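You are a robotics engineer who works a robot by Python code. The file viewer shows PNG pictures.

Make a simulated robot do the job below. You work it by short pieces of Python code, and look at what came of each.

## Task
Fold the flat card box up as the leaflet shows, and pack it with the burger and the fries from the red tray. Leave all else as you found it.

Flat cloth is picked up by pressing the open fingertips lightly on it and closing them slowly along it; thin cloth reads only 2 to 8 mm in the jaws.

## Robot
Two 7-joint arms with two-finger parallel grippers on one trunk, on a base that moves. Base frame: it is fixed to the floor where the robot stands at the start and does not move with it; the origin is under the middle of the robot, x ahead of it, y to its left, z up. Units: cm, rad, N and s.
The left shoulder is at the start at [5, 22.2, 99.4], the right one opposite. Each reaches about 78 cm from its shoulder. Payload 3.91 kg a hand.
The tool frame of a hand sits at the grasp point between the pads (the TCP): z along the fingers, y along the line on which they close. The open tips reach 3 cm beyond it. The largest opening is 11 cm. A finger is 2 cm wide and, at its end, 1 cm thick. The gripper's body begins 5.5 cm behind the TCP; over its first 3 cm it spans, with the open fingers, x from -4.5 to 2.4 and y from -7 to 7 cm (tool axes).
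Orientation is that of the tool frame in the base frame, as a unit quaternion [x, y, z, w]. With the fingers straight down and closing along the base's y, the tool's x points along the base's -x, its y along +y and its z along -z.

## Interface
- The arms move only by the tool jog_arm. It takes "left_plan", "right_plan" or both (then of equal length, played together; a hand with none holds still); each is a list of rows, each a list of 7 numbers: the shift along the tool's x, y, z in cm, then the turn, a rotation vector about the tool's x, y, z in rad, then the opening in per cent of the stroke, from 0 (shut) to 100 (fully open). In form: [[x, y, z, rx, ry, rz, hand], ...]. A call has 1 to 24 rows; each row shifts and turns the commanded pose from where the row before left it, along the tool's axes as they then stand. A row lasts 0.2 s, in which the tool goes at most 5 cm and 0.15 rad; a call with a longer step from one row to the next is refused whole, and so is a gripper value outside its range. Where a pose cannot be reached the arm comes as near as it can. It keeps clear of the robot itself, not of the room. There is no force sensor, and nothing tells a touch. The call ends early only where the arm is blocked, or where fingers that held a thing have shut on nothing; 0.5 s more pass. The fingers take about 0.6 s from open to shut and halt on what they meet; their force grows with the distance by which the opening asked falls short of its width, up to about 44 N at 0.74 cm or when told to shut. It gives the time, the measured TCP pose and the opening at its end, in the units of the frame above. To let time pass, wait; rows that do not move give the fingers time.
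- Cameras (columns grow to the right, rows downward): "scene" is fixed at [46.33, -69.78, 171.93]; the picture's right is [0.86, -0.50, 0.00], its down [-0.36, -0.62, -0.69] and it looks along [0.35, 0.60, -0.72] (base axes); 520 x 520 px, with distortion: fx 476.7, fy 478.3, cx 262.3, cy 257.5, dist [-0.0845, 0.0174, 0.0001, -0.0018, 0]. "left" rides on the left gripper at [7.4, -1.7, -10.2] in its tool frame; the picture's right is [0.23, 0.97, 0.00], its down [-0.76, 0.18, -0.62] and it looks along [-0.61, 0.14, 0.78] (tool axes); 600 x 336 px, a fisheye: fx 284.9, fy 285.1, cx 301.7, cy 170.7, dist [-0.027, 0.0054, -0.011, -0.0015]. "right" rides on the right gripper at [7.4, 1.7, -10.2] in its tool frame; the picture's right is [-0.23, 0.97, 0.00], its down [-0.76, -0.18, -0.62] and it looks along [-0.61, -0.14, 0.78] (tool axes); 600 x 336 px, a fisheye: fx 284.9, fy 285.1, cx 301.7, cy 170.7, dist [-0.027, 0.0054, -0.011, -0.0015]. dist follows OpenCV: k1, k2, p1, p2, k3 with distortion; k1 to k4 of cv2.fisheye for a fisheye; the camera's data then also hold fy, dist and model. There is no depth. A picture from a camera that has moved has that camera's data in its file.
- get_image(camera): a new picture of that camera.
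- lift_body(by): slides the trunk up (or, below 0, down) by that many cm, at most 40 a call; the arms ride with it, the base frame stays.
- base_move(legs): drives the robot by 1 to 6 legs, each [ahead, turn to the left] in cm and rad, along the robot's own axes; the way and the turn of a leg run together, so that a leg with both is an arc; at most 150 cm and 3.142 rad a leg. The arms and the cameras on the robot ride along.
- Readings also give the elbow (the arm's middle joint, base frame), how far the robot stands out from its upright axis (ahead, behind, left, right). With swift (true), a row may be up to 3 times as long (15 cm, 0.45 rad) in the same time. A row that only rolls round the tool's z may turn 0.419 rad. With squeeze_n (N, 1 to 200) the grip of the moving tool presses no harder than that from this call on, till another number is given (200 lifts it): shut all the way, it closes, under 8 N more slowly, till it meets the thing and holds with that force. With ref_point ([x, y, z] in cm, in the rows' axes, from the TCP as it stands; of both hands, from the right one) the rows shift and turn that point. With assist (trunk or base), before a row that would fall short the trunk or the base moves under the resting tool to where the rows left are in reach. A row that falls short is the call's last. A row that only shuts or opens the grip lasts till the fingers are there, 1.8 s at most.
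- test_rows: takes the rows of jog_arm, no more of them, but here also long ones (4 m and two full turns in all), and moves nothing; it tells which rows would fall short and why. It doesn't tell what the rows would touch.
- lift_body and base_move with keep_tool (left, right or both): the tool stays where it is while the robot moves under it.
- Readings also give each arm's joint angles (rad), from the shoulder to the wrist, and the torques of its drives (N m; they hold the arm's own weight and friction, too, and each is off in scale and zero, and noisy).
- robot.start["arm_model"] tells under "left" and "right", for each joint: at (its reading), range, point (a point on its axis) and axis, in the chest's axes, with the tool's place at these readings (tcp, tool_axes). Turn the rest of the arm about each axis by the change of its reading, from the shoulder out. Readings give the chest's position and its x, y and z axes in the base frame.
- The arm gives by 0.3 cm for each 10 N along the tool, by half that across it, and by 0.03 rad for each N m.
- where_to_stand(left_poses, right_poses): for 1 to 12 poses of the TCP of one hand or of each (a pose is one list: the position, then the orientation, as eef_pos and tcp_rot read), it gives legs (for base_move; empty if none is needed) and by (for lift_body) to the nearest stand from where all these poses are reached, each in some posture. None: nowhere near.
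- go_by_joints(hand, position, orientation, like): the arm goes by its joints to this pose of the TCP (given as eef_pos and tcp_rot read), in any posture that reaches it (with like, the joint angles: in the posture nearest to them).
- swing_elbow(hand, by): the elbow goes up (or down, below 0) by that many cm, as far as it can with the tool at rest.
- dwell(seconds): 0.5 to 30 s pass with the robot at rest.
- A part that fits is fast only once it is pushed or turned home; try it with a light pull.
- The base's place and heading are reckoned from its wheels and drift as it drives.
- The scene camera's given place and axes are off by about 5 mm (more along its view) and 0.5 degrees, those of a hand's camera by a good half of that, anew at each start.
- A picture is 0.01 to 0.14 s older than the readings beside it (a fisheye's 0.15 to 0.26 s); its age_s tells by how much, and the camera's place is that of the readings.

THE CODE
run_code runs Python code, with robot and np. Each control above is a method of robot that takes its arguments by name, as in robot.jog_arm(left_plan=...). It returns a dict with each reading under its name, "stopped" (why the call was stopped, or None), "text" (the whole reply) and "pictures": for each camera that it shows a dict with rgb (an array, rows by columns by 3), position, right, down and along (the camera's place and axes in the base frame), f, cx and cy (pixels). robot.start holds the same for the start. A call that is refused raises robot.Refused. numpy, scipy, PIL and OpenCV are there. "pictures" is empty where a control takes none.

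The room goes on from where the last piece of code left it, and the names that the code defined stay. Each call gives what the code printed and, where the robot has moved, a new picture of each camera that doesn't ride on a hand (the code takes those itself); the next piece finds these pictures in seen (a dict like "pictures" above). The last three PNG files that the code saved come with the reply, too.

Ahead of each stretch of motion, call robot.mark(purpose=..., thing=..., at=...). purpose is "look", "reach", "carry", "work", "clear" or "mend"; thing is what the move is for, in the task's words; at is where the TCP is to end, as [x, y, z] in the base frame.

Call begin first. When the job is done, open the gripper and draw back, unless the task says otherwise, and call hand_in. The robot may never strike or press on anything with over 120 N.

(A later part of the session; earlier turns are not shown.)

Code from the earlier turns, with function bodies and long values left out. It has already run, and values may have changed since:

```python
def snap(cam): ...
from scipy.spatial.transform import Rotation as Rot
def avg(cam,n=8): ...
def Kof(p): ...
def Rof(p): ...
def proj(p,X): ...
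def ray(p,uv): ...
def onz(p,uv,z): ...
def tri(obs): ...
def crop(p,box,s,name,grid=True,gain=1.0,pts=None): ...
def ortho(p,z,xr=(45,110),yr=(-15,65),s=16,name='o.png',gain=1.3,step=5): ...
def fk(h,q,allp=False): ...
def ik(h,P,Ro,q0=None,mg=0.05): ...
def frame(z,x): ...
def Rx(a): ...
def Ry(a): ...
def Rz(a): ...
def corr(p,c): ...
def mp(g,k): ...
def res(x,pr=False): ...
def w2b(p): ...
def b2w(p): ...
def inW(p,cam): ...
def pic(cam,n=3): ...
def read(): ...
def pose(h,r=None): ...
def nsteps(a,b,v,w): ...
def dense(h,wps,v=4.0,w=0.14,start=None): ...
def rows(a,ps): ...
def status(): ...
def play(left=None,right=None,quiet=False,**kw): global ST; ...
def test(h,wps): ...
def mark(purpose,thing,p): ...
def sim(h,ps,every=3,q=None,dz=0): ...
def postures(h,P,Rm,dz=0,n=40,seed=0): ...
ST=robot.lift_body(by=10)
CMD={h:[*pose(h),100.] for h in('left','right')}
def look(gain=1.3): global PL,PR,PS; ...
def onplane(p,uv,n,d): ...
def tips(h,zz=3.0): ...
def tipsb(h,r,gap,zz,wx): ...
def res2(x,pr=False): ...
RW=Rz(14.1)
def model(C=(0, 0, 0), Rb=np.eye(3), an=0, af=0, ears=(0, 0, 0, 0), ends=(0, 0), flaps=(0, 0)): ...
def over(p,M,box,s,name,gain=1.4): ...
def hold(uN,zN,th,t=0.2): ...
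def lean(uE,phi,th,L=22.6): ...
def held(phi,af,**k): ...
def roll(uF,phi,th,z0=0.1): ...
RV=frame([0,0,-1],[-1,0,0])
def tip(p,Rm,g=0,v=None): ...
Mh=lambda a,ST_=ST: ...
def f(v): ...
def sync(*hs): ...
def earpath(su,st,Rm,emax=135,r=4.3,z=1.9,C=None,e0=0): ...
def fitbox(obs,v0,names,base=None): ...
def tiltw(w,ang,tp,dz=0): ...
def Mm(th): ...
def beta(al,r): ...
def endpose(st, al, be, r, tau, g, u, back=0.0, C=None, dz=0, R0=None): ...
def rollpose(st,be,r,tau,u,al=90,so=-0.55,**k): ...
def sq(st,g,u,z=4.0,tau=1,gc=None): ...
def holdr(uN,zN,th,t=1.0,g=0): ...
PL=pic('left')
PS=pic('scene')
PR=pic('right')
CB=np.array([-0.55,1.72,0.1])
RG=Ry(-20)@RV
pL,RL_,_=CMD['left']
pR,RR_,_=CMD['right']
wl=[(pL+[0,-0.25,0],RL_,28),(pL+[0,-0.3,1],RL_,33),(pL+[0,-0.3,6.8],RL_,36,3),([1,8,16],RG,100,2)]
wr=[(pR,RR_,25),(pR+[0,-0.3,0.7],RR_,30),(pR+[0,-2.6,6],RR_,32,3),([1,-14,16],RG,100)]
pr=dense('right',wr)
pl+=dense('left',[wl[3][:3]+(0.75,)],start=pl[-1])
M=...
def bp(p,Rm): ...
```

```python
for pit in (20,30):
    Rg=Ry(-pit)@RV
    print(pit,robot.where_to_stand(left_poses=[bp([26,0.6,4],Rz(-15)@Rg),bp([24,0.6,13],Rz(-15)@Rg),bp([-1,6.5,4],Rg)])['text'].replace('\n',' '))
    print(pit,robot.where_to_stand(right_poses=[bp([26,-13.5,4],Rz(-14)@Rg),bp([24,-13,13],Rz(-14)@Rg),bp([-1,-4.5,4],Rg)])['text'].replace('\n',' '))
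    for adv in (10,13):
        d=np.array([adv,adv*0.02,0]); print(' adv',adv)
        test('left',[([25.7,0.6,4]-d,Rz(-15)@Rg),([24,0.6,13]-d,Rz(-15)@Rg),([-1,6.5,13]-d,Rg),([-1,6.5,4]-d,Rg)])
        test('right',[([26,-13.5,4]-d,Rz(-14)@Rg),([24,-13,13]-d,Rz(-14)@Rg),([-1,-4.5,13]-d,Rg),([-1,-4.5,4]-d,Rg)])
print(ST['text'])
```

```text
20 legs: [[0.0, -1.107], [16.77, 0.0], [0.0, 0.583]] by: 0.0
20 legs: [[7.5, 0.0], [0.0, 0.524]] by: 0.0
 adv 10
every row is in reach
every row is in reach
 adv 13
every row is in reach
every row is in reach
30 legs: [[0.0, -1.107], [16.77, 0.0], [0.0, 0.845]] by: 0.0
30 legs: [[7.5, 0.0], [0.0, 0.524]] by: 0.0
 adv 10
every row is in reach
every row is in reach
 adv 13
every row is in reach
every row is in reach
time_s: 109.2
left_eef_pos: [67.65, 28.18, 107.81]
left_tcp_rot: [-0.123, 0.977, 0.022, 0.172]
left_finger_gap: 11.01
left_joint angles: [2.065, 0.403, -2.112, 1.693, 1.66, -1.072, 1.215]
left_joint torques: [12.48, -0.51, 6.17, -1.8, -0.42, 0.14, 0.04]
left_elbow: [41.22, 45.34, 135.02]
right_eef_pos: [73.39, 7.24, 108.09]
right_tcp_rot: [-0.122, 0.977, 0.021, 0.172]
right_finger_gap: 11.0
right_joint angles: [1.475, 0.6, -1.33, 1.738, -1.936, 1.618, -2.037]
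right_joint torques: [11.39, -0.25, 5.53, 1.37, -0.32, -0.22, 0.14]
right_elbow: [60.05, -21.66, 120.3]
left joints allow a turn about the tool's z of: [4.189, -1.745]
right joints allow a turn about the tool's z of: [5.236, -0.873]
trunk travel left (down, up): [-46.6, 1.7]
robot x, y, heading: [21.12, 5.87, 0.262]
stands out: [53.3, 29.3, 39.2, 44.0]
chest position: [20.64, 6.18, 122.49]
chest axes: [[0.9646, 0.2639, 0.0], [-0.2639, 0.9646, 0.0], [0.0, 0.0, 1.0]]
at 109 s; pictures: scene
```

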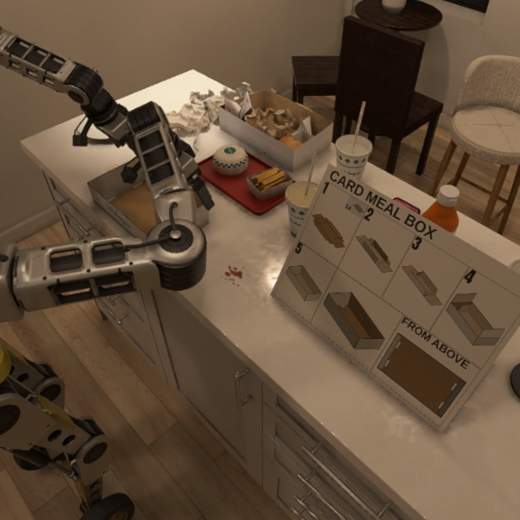

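```python
RGL=Rz(-14)@Ry(-22)@RV
BU=np.array([26.1,0.6,3.9])
pre=BU-RGL[:,2]*9
mark("reach","burger",BU)
ST=robot.base_move(legs=[[11,0]]); print(ST['stopped'],ST['robot x, y, heading']); sync('left','right'); status()
wl=[(pre,RGL,100,3)]; wr=[([12,-18,15],RGL,90)]
test('left',wl+[(BU,RGL)])
pl=dense('left',wl)
play(left=pl+[pl[-1]],right=dense('right',wr,v=2))
look()
def ring(c,r,z): return [[c[0]+r*np.cos(a),c[1]+r*np.sin(a),z] for a in np.linspace(0,6.28,25)]
FR=np.array([[22.87,-9.18,3.7],[21.11,-15.94,3.7],[30.44,-18.04,3.7],[32.1,-11.3,3.7]])
crop(PL,(100,0,500,240),3,'a.png',gain=1.4,pts=np.r_[ring(BU,4.7,3),[[26.15,.65,5.68]],FR,M['f']]);crop(PR,(150,0,550,240),3,'b.png',gain=1.4,pts=np.r_[ring(BU,4.7,3),[[26.15,.65,5.68]],FR,M['f']])
```

```text
None [30.78, 9.2, 0.266]
left p [11.35  8.11 15.8 ] err [0. 0. 0.] rot err [0. 0. 0.] gap 11.01 
   q [2.065, 0.405, -2.112, 1.691, 1.66, -1.072, 1.213] tq [12.77, -0.56, 5.99, -2.07, -0.41, 0.09, 0.04] elb [-10.06  30.98  42.78]
right p [ 11.72 -13.84  16.03] err [0. 0. 0.] rot err [0. 0. 0.] gap 11.0 
   q [1.475, 0.599, -1.33, 1.738, -1.936, 1.618, -2.037] tq [11.53, 0.45, 5.62, 1.11, -0.26, -0.2, 0.09] elb [ -8.17 -38.62  28.35]
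chest [-39.66  -1.82  30.45] t 110.7
every row is in reach
left p [22.77  1.28 12.06] err [-0.06 -0.13 -0.18] rot err [-0.11  0.01 -0.12] gap 11.01 
   q [1.766, 0.08, -2.007, 0.967, 1.754, -1.025, 0.62] tq [15.87, 0.31, 5.06, -1.52, -0.43, 0.39, 0.1] elb [-5.68 21.39 35.26]
right p [ 11.89 -17.84  14.93] err [-0.11  0.16 -0.07] rot err [0.09 0.08 0.15] gap 9.88 
   q [1.449, 0.682, -1.342, 1.778, -2.005, 1.641, -1.845] tq [11.3, 0.01, 5.55, 1.31, -0.26, -0.11, 0.08] elb [ -9.62 -40.5   27.83]
chest [-39.65  -1.83  30.43] t 112.3
at 112 s; pictures: scene, c.png, a.png, b.png
```

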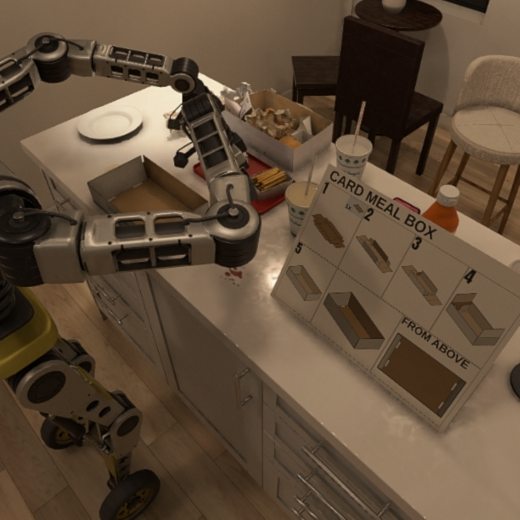

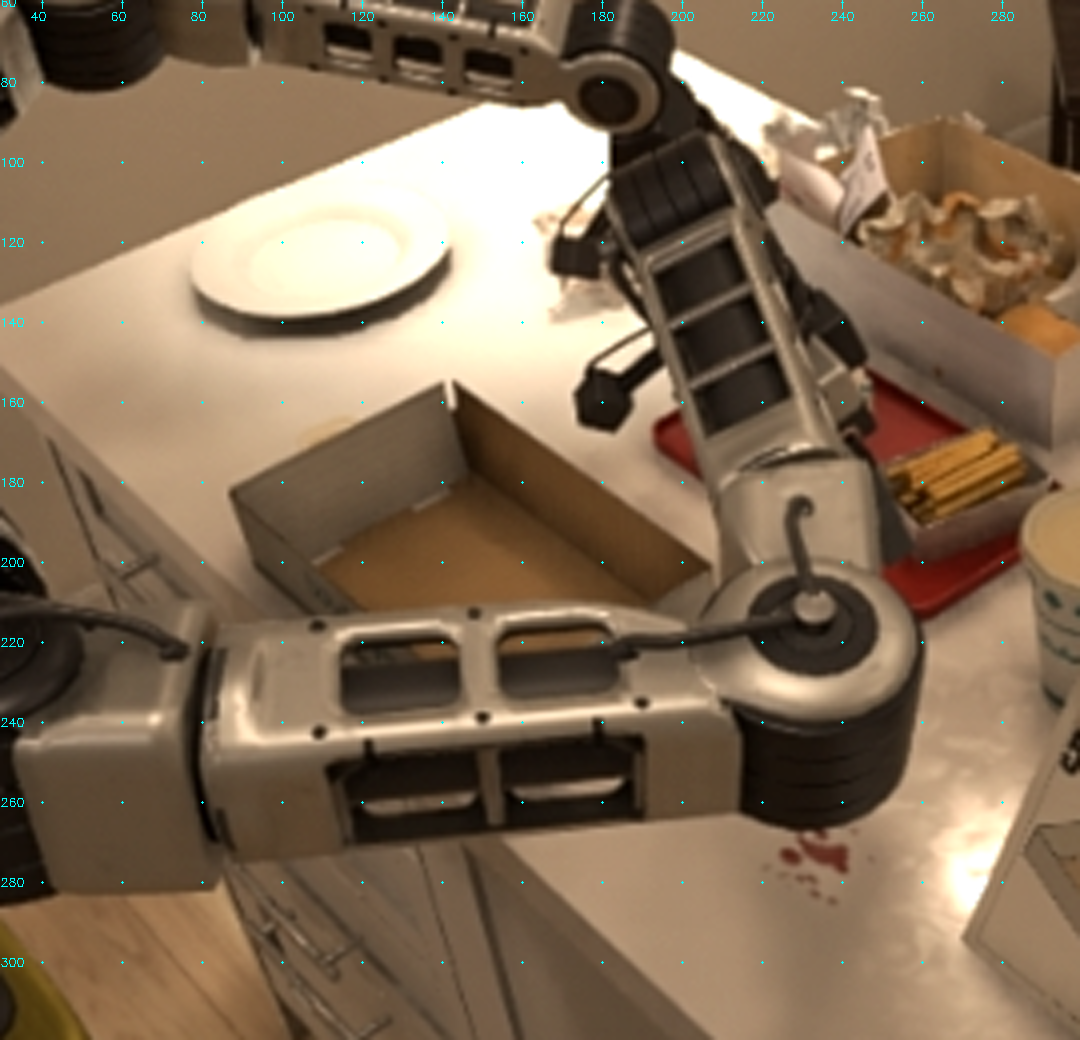

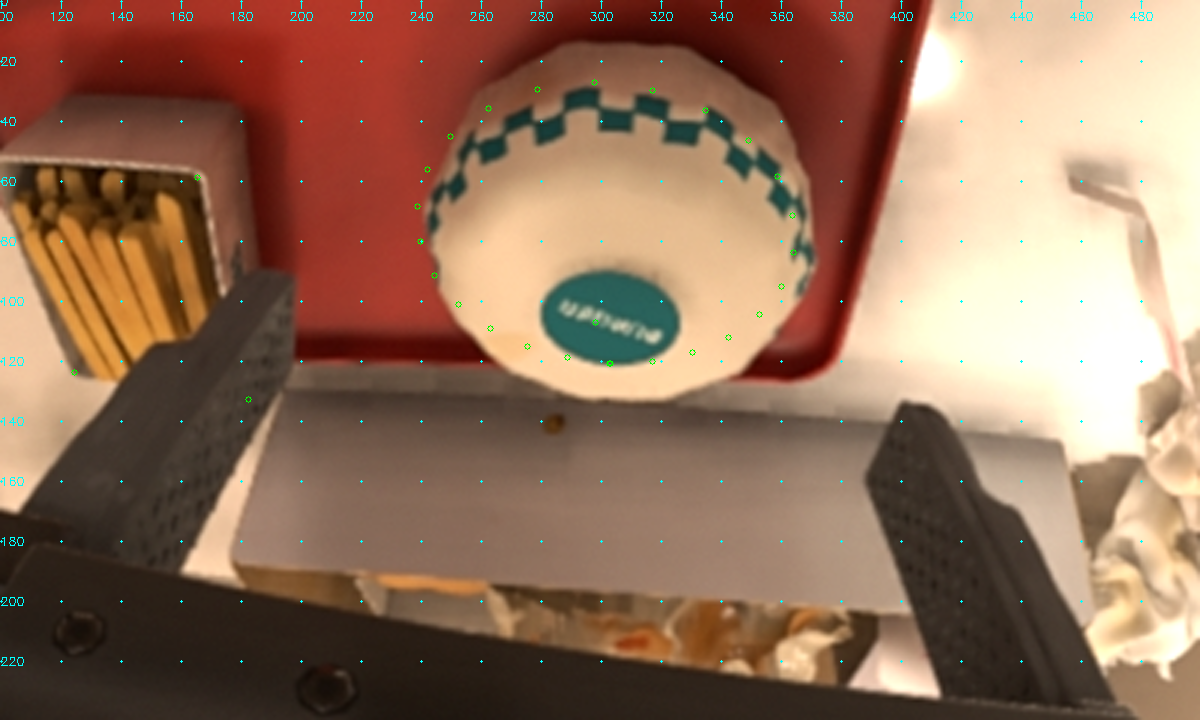

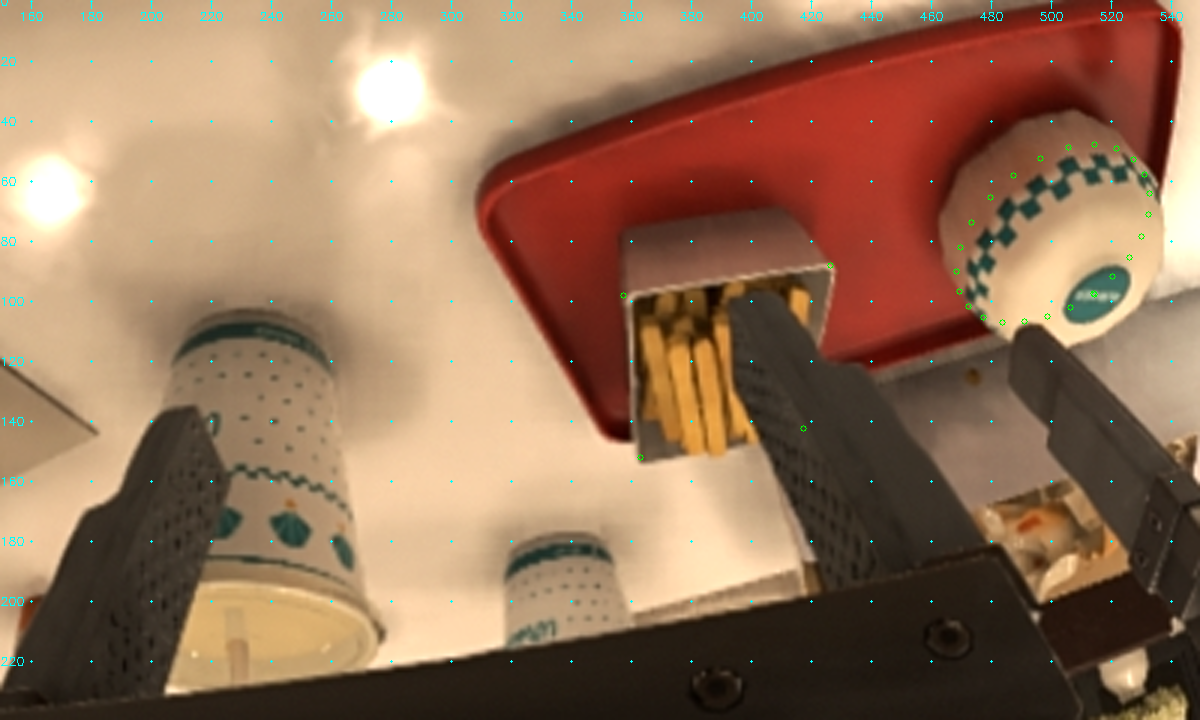

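```python
BC=onz(PL,[(303,105.5)],5.68)[0]; print(BC)
BG=np.array([BC[0],BC[1],2.8])-RGL[:,2]*1.5+[0.08,0.1,0.15]
mark("reach","burger",BG)
play(left=dense('left',[(BG-RGL[:,2]*5,RGL,100),(BG,RGL,100,2)]),quiet=True)
play(left=dense('left',[(BG,RGL,0)]),squeeze_n=9)
g=ST['left_finger_gap']
if 8.3<g<10.2:
    mark("carry","burger",[-1,6.7,4.2])
    play(left=dense('left',[(BG+[0,0,1],RGL,0),(BG+[-1.5,0.3,8.5],RGL,0,2.5)]))
look()
```

```text
[25.98  1.01  5.68]
left p [25.56  1.54  4.62] err [0.05 0.3  0.28] rot err [ 0.39 -0.48  0.35] gap 9.22 
   q [1.545, -0.054, -1.981, 0.616, 1.714, -0.963, 0.45] tq [12.51, -1.45, 4.05, 0.58, 0.42, 0.25, 0.09] elb [-5.67 17.9  28.89]
right p [ 11.94 -18.04  14.96] err [-0.06 -0.04 -0.04] rot err [0.09 0.08 0.15] gap 9.88 
   q [1.449, 0.682, -1.342, 1.778, -2.005, 1.641, -1.845] tq [10.86, 0.04, 5.45, 1.09, -0.27, -0.12, 0.11] elb [ -9.62 -40.5   27.83]
chest [-39.62  -1.77  30.48] t 115.3
left p [23.89  1.49 12.94] err [-0.12 -0.05  0.1 ] rot err [ 0.17 -0.06  0.17] gap 9.22 
   q [1.745, 0.049, -1.976, 0.866, 1.761, -1.061, 0.555] tq [16.22, -0.7, 5.5, -2.2, -0.32, 0.38, 0.0] elb [-5.83 20.75 34.77]
right p [ 11.95 -18.18  14.84] err [-0.05 -0.18 -0.16] rot err [0.09 0.08 0.15] gap 9.88 
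   q [1.447, 0.682, -1.342, 1.778, -2.007, 1.639, -1.845] tq [11.15, 0.12, 5.57, 1.44, -0.29, -0.07, 0.11] elb [ -9.62 -40.5   27.83]
chest [-39.56  -1.84  30.45] t 116.8
at 117 s; pictures: scene, a.png, b.png, c.png
```

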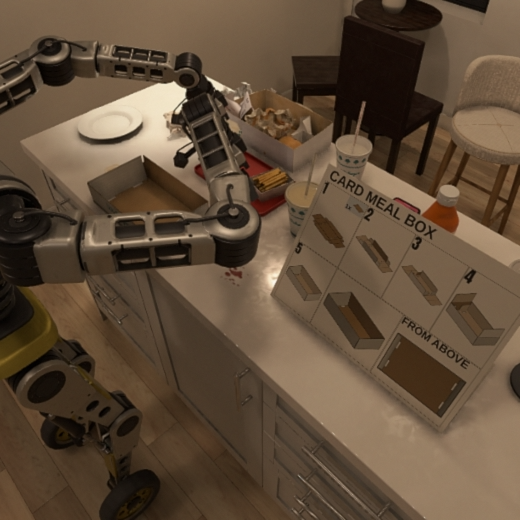

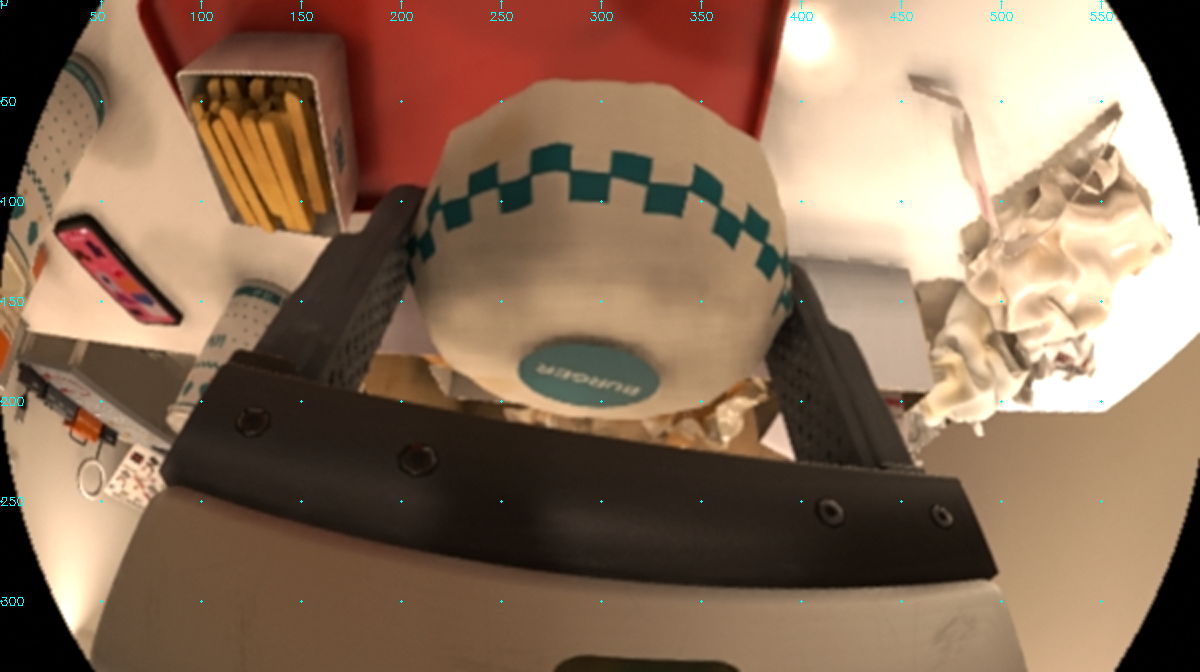

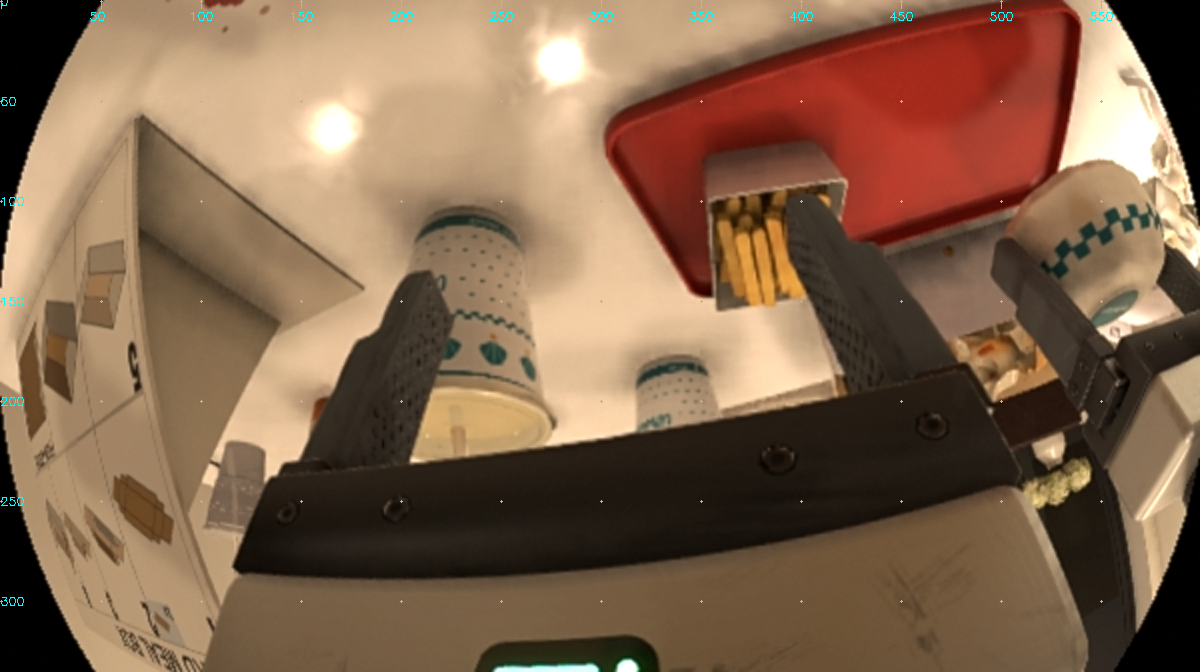

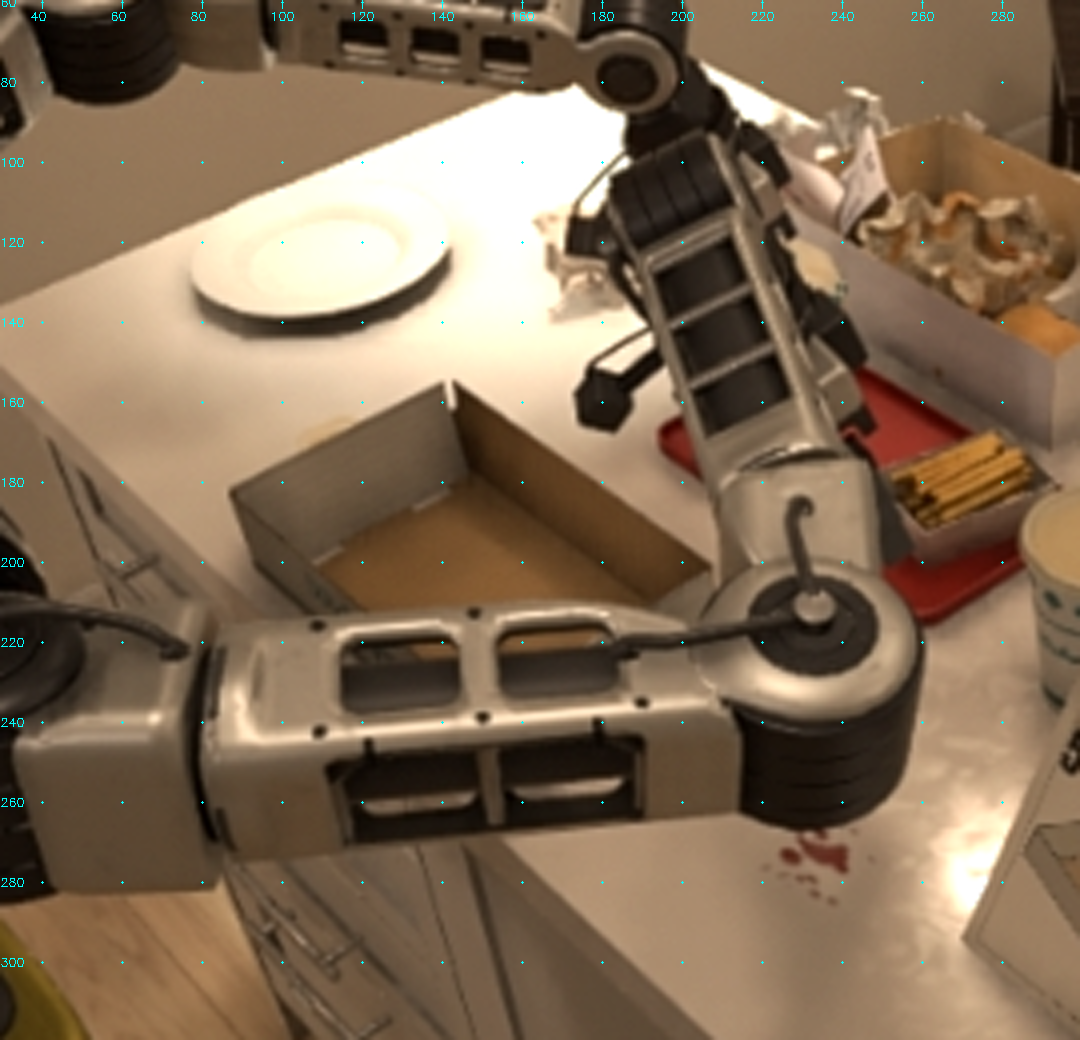

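```python
RG=Ry(-22)@RV
PB=np.array([-1.0,6.9,4.5])
FC=np.array([26.7,-13.8,2.0])
wl=[([10,6,13.5],Rz(-7)@RG,0),(PB+[0,0,8.8],RG,0,3.5)]
pl=dense('left',wl)
pr=[list(CMD['right'])]*3+dense('right',[(FC-RGL[:,2]*10,RGL,88,3)])
test('left',wl+[(PB,RG,0)])
mark("carry","burger",PB)
play(left=pl,right=pr+[pr[-1]],quiet=True)
PL=pic('left',1);PR=pic('right')
M=model([-.75,1.95,.1],Rz(-.5),an=86,af=85,ears=(89,89,89,89),ends=(88,88),flaps=(165,165))
over(PL,M,(50,0,550,240),2.5,'a.png');crop(PR,(150,0,450,200),4,'b.png',gain=1.4,pts=FR)
```

```text
every row is in reach
at 119 s; pictures: scene, a.png, b.png
```

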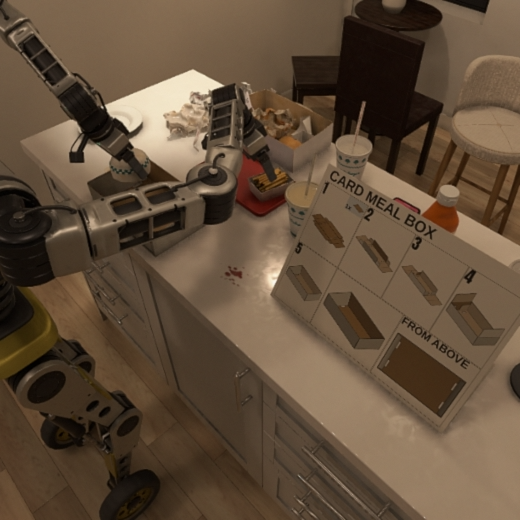

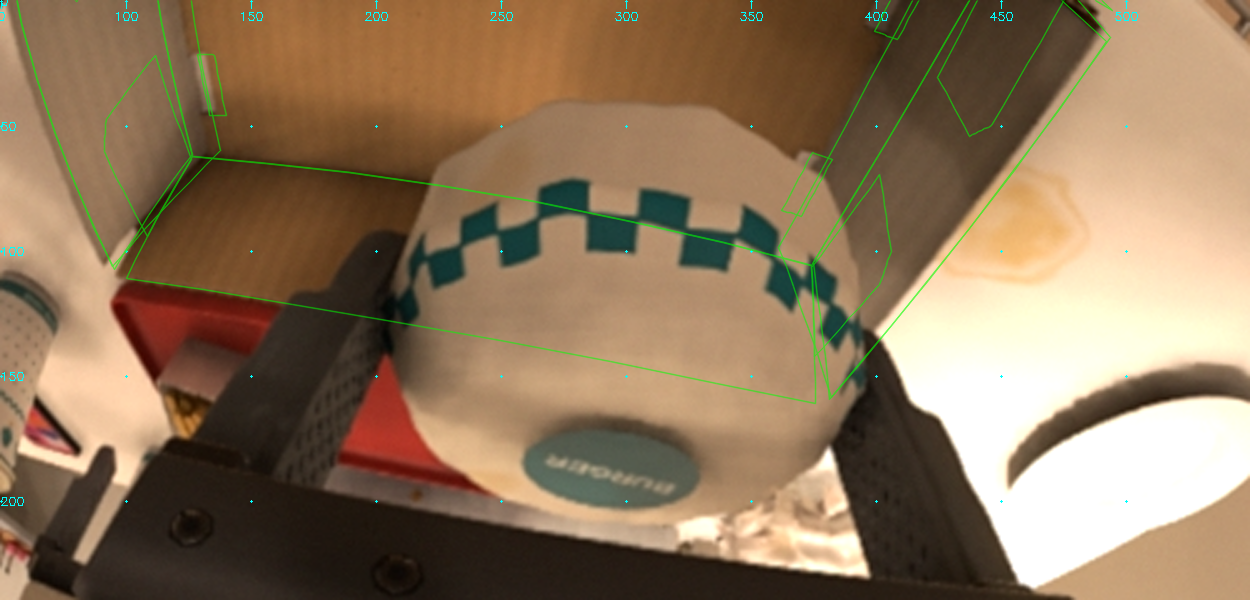

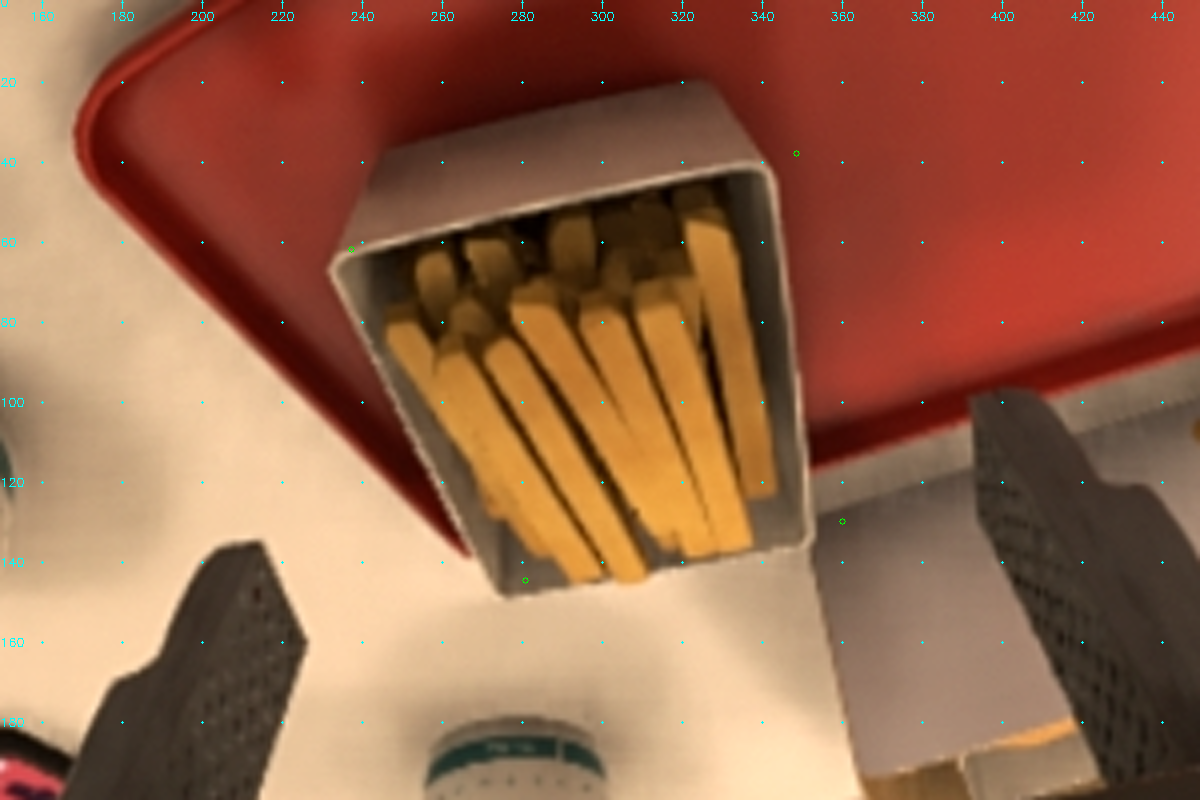

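```python
FR=onz(PR,[(343.5,38.5),(230.5,64.5),(275,149.5),(352.5,136.5)],3.7); FC=FR.mean(0)
d=(FR[2]+FR[3]-FR[0]-FR[1]); yaw=np.degrees(np.arctan2(d[1],d[0])); print(FR,FC,yaw)
RGR=Rz(yaw)@RG
FG=FC-RGR[:,2]*1.3
PB=np.array([-1.0,6.8,4.45])
pl=dense('left',[(PB+[0,0,1.5],RG,0,2),(PB,RG,0,0.5)])
pr=dense('right',[(FG-RGR[:,2]*4,RGR,80,1.6),(FG,RGR,78,1.0)])
mark("carry","burger",PB)
play(left=pl,right=pr)
look()
```

```text
[[ 22.77  -9.48   3.7 ]
 [ 21.04 -16.42   3.7 ]
 [ 30.79 -18.84   3.7 ]
 [ 32.67 -12.19   3.7 ]] [ 26.82 -14.23   3.7 ] -14.612512024123035
left p [-0.97  6.71  4.48] err [ 0.03 -0.09  0.03] rot err [-0.29 -0.04  0.01] gap 9.22 
   q [1.925, 0.363, -2.251, 2.152, 1.114, -1.018, 1.913] tq [10.7, -0.69, 5.44, 0.35, -0.5, -0.13, 0.09] elb [-8.33 30.31 39.26]
right p [ 26.29 -13.89   4.8 ] err [-0.06  0.22 -0.11] rot err [-0.11  0.48 -0.12] gap 8.53 
   q [1.368, 0.194, -1.424, 0.798, -2.089, 1.272, -2.213] tq [14.78, -0.23, 3.4, 2.29, -0.29, -0.27, 0.17] elb [ -5.11 -26.92  24.75]
chest [-39.57  -1.84  30.42] t 120.7
at 121 s; pictures: scene, a.png, b.png, c.png
```

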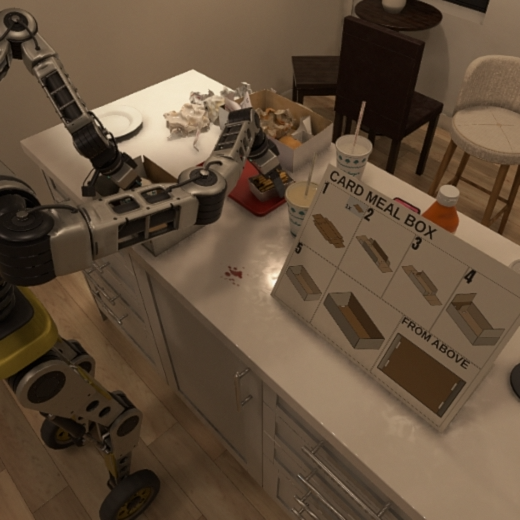

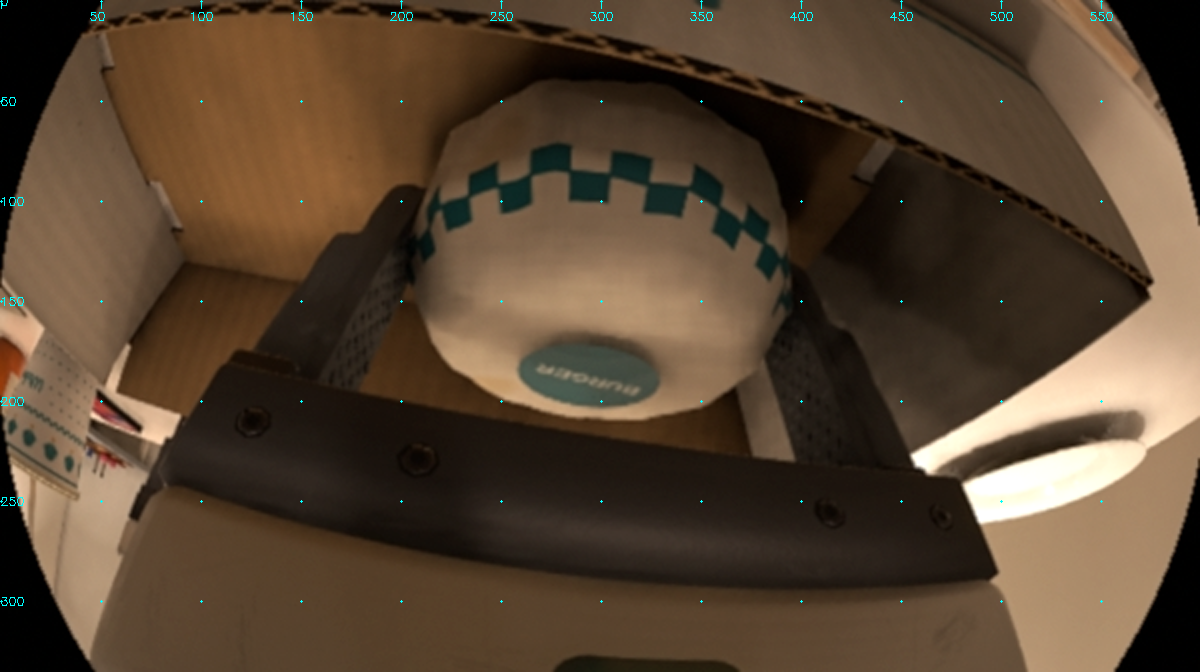

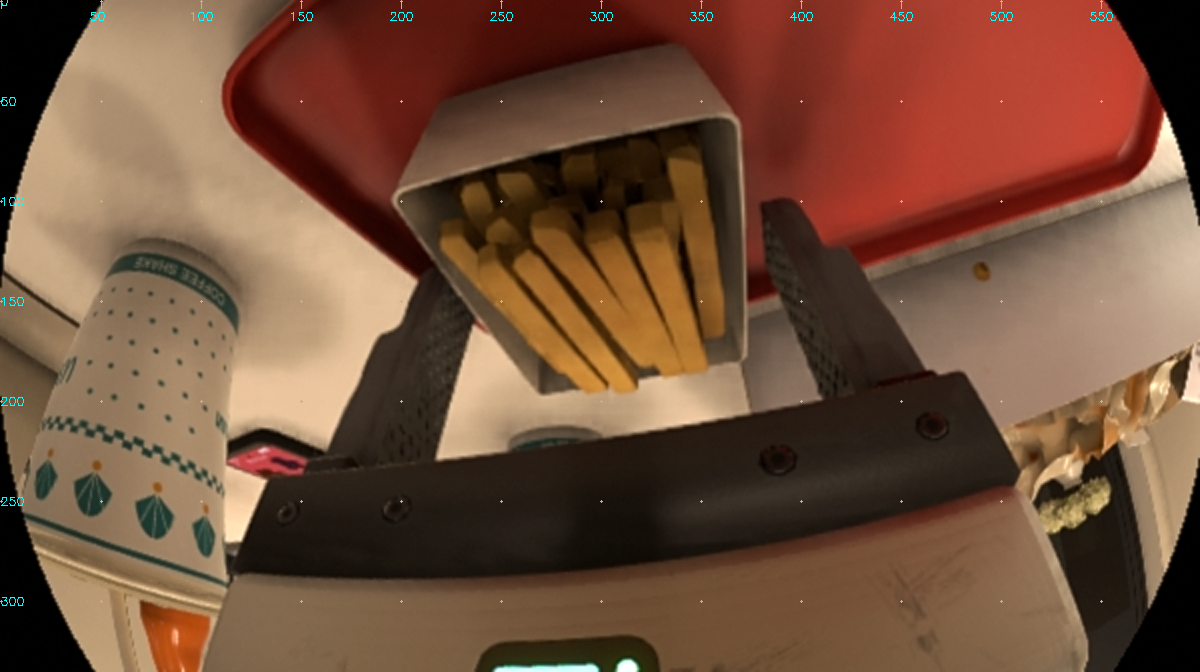

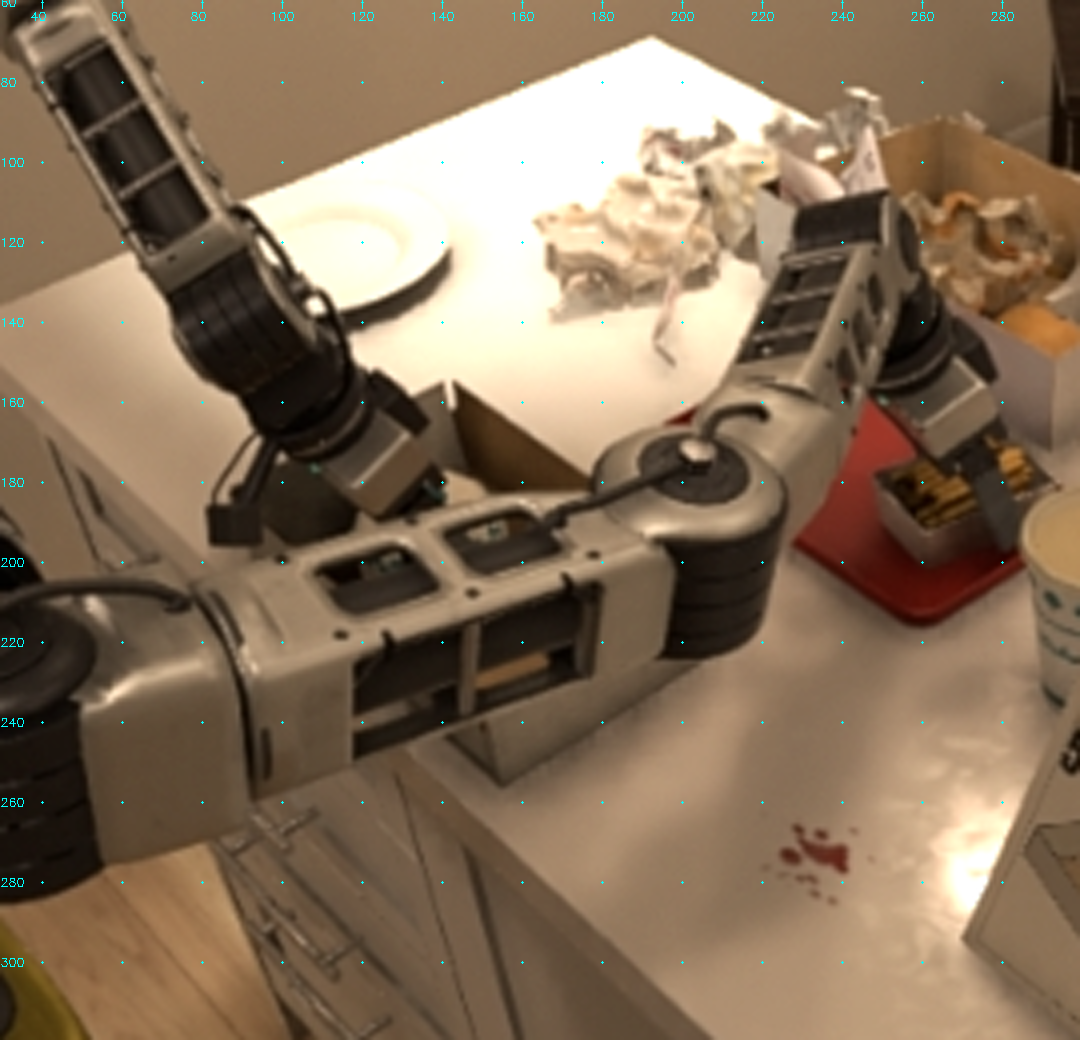

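```python
FG2=FG+[0,-0.2,0]
mark("reach","fries",FG2)
play(left=dense('left',[(PB,RG,95)]),right=dense('right',[(FG2,RGR,72)]),quiet=True)
play(right=dense('right',[(FG2,RGR,0)]),squeeze_n=6)
zF=pose('right')[0][2]
if 6<ST['right_finger_gap']<7.6:
    mark("carry","fries",[-1,-4.3,4.7])
    wl=[(PB+[0,0,8],RG,95,2.5),([-2,20,18],Rx(-15)@Ry(-8)@RV,100,3.5)]
    play(left=dense('left',wl),right=dense('right',[(FG2+[0,0,0.6],RGR,0),(FG2+[0,0,1.8],RGR,0),(FG2+[-2.5,0.7,8.5],RGR,0,1.6)]))
look()
```

```text
left p [-0.97  6.71  4.48] err [ 0.03 -0.09  0.03] rot err [-0.27 -0.04 -0.11] gap 10.44 
   q [1.925, 0.363, -2.251, 2.152, 1.114, -1.018, 1.913] tq [10.88, -0.43, 5.22, 0.08, -0.46, -0.13, 0.04] elb [-8.33 30.31 39.26]
right p [ 26.21 -14.25   4.85] err [-0.14  0.06 -0.06] rot err [ 0.16  0.18 -0.05] gap 6.93 
   q [1.368, 0.206, -1.424, 0.812, -2.089, 1.271, -2.211] tq [15.15, -0.37, 3.56, 1.99, -0.22, -0.22, 0.1] elb [ -5.18 -27.35  24.6 ]
chest [-39.58  -1.84  30.41] t 123.0
left p [-2.15 19.94 18.23] err [-0.15 -0.06  0.23] rot err [-0.09  0.29 -0.22] gap 10.74 
   q [2.257, 1.114, -2.142, 2.155, 1.895, -1.173, 0.925] tq [8.22, -4.65, 5.98, -0.67, -0.2, 0.24, 0.11] elb [-23.52  46.58  38.85]
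right p [ 23.7  -13.71  13.49] err [-0.14 -0.1   0.08] rot err [ 0.16  0.18 -0.05] gap 6.97 
   q [1.494, 0.3, -1.391, 1.061, -2.033, 1.47, -2.119] tq [15.26, -0.5, 4.58, 1.4, -0.33, -0.23, 0.09] elb [ -4.94 -30.64  28.79]
chest [-39.54  -1.87  30.25] t 125.3
at 125 s; pictures: scene, a.png, b.png, c.png
```

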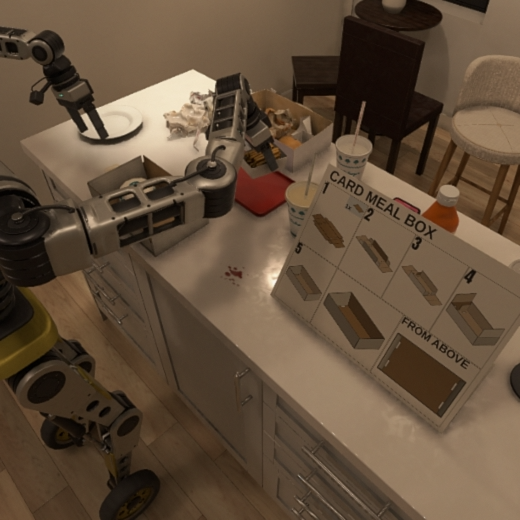

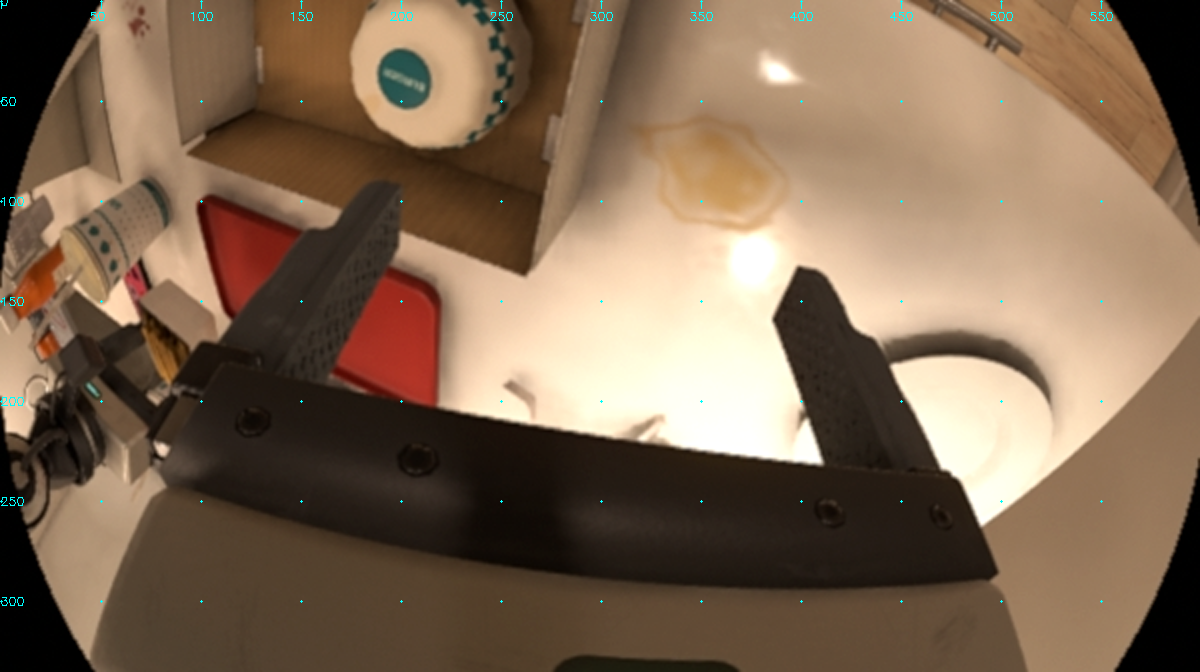

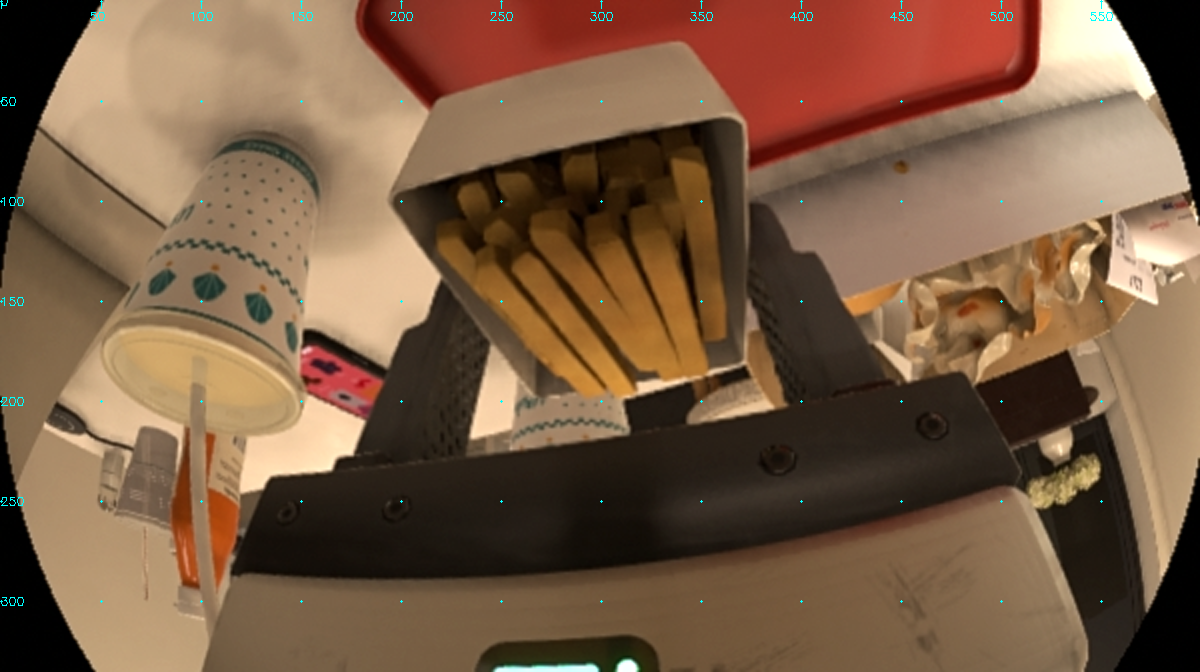

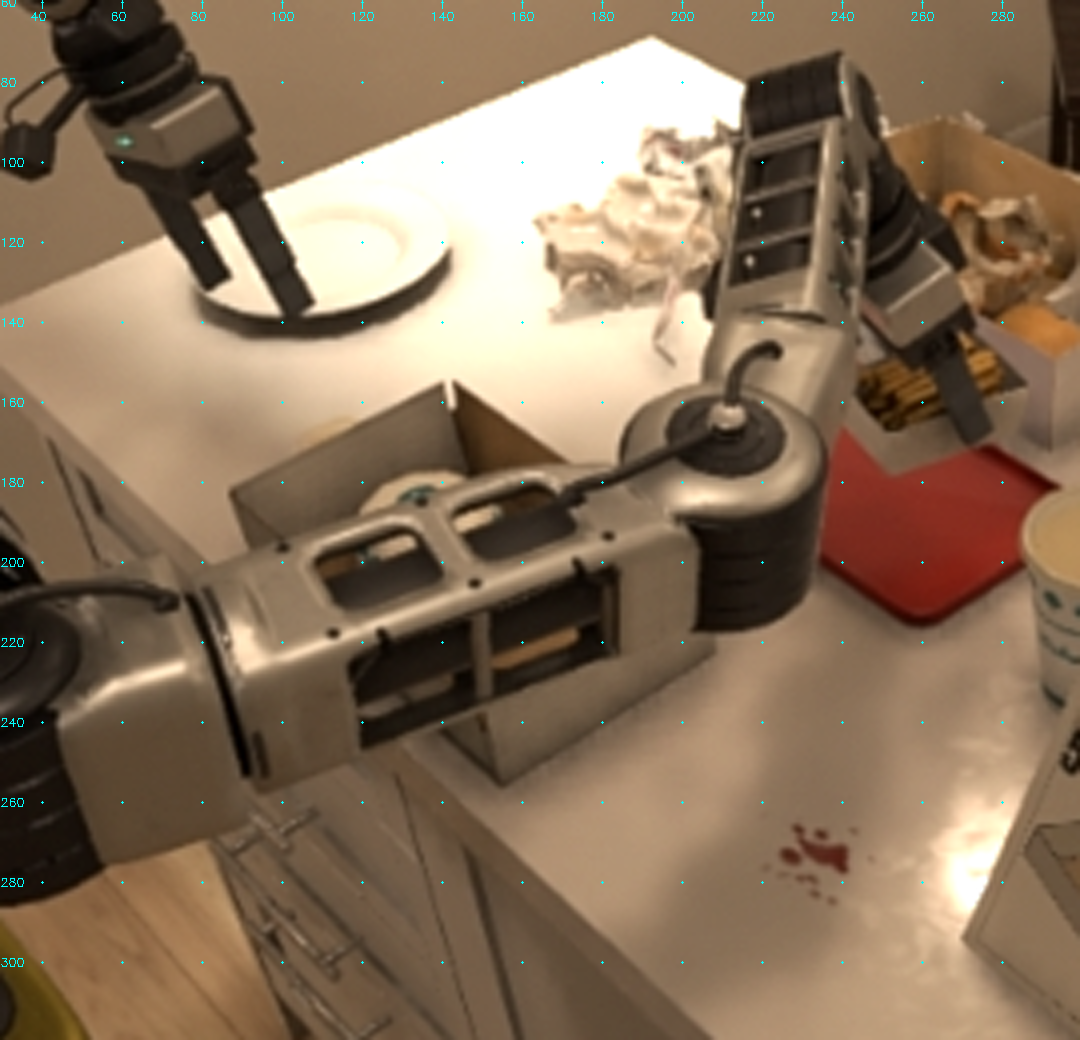

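```python
print(onz(PL,[(201.5,38.5)],5.55))
PF=np.array([-1.1,-4.4,4.65])
wr=[([11,-9,13.5],Rz(-7)@RG,0,3),(PF+[0,0,8.6],RG,0,3),(PF+[0,0,1.4],RG,0,1.8),(PF,RG,0,0.5)]
test('right',wr)
mark("carry","fries",PF)
play(right=dense('right',wr))
look()
```

```text
[[-0.48  6.52  5.55]]
every row is in reach
left p [-2.15 19.94 18.19] err [-0.15 -0.06  0.19] rot err [-0.    0.05 -0.18] gap 10.74 
   q [2.253, 1.11, -2.145, 2.157, 1.888, -1.169, 0.93] tq [8.19, -4.24, 6.35, -0.93, -0.11, 0.29, 0.06] elb [-23.49  46.53  38.9 ]
right p [-1.23 -4.32  4.76] err [-0.13  0.08  0.11] rot err [-0.14  0.05 -0.08] gap 6.97 
   q [1.321, 0.394, -1.62, 2.063, -2.22, 1.602, -1.449] tq [9.47, -0.97, 5.36, 2.11, -0.37, 0.09, 0.14] elb [ -6.8  -33.11  23.44]
chest [-39.65  -1.83  30.5 ] t 129.0
at 129 s; pictures: scene, a.png, b.png, c.png
```

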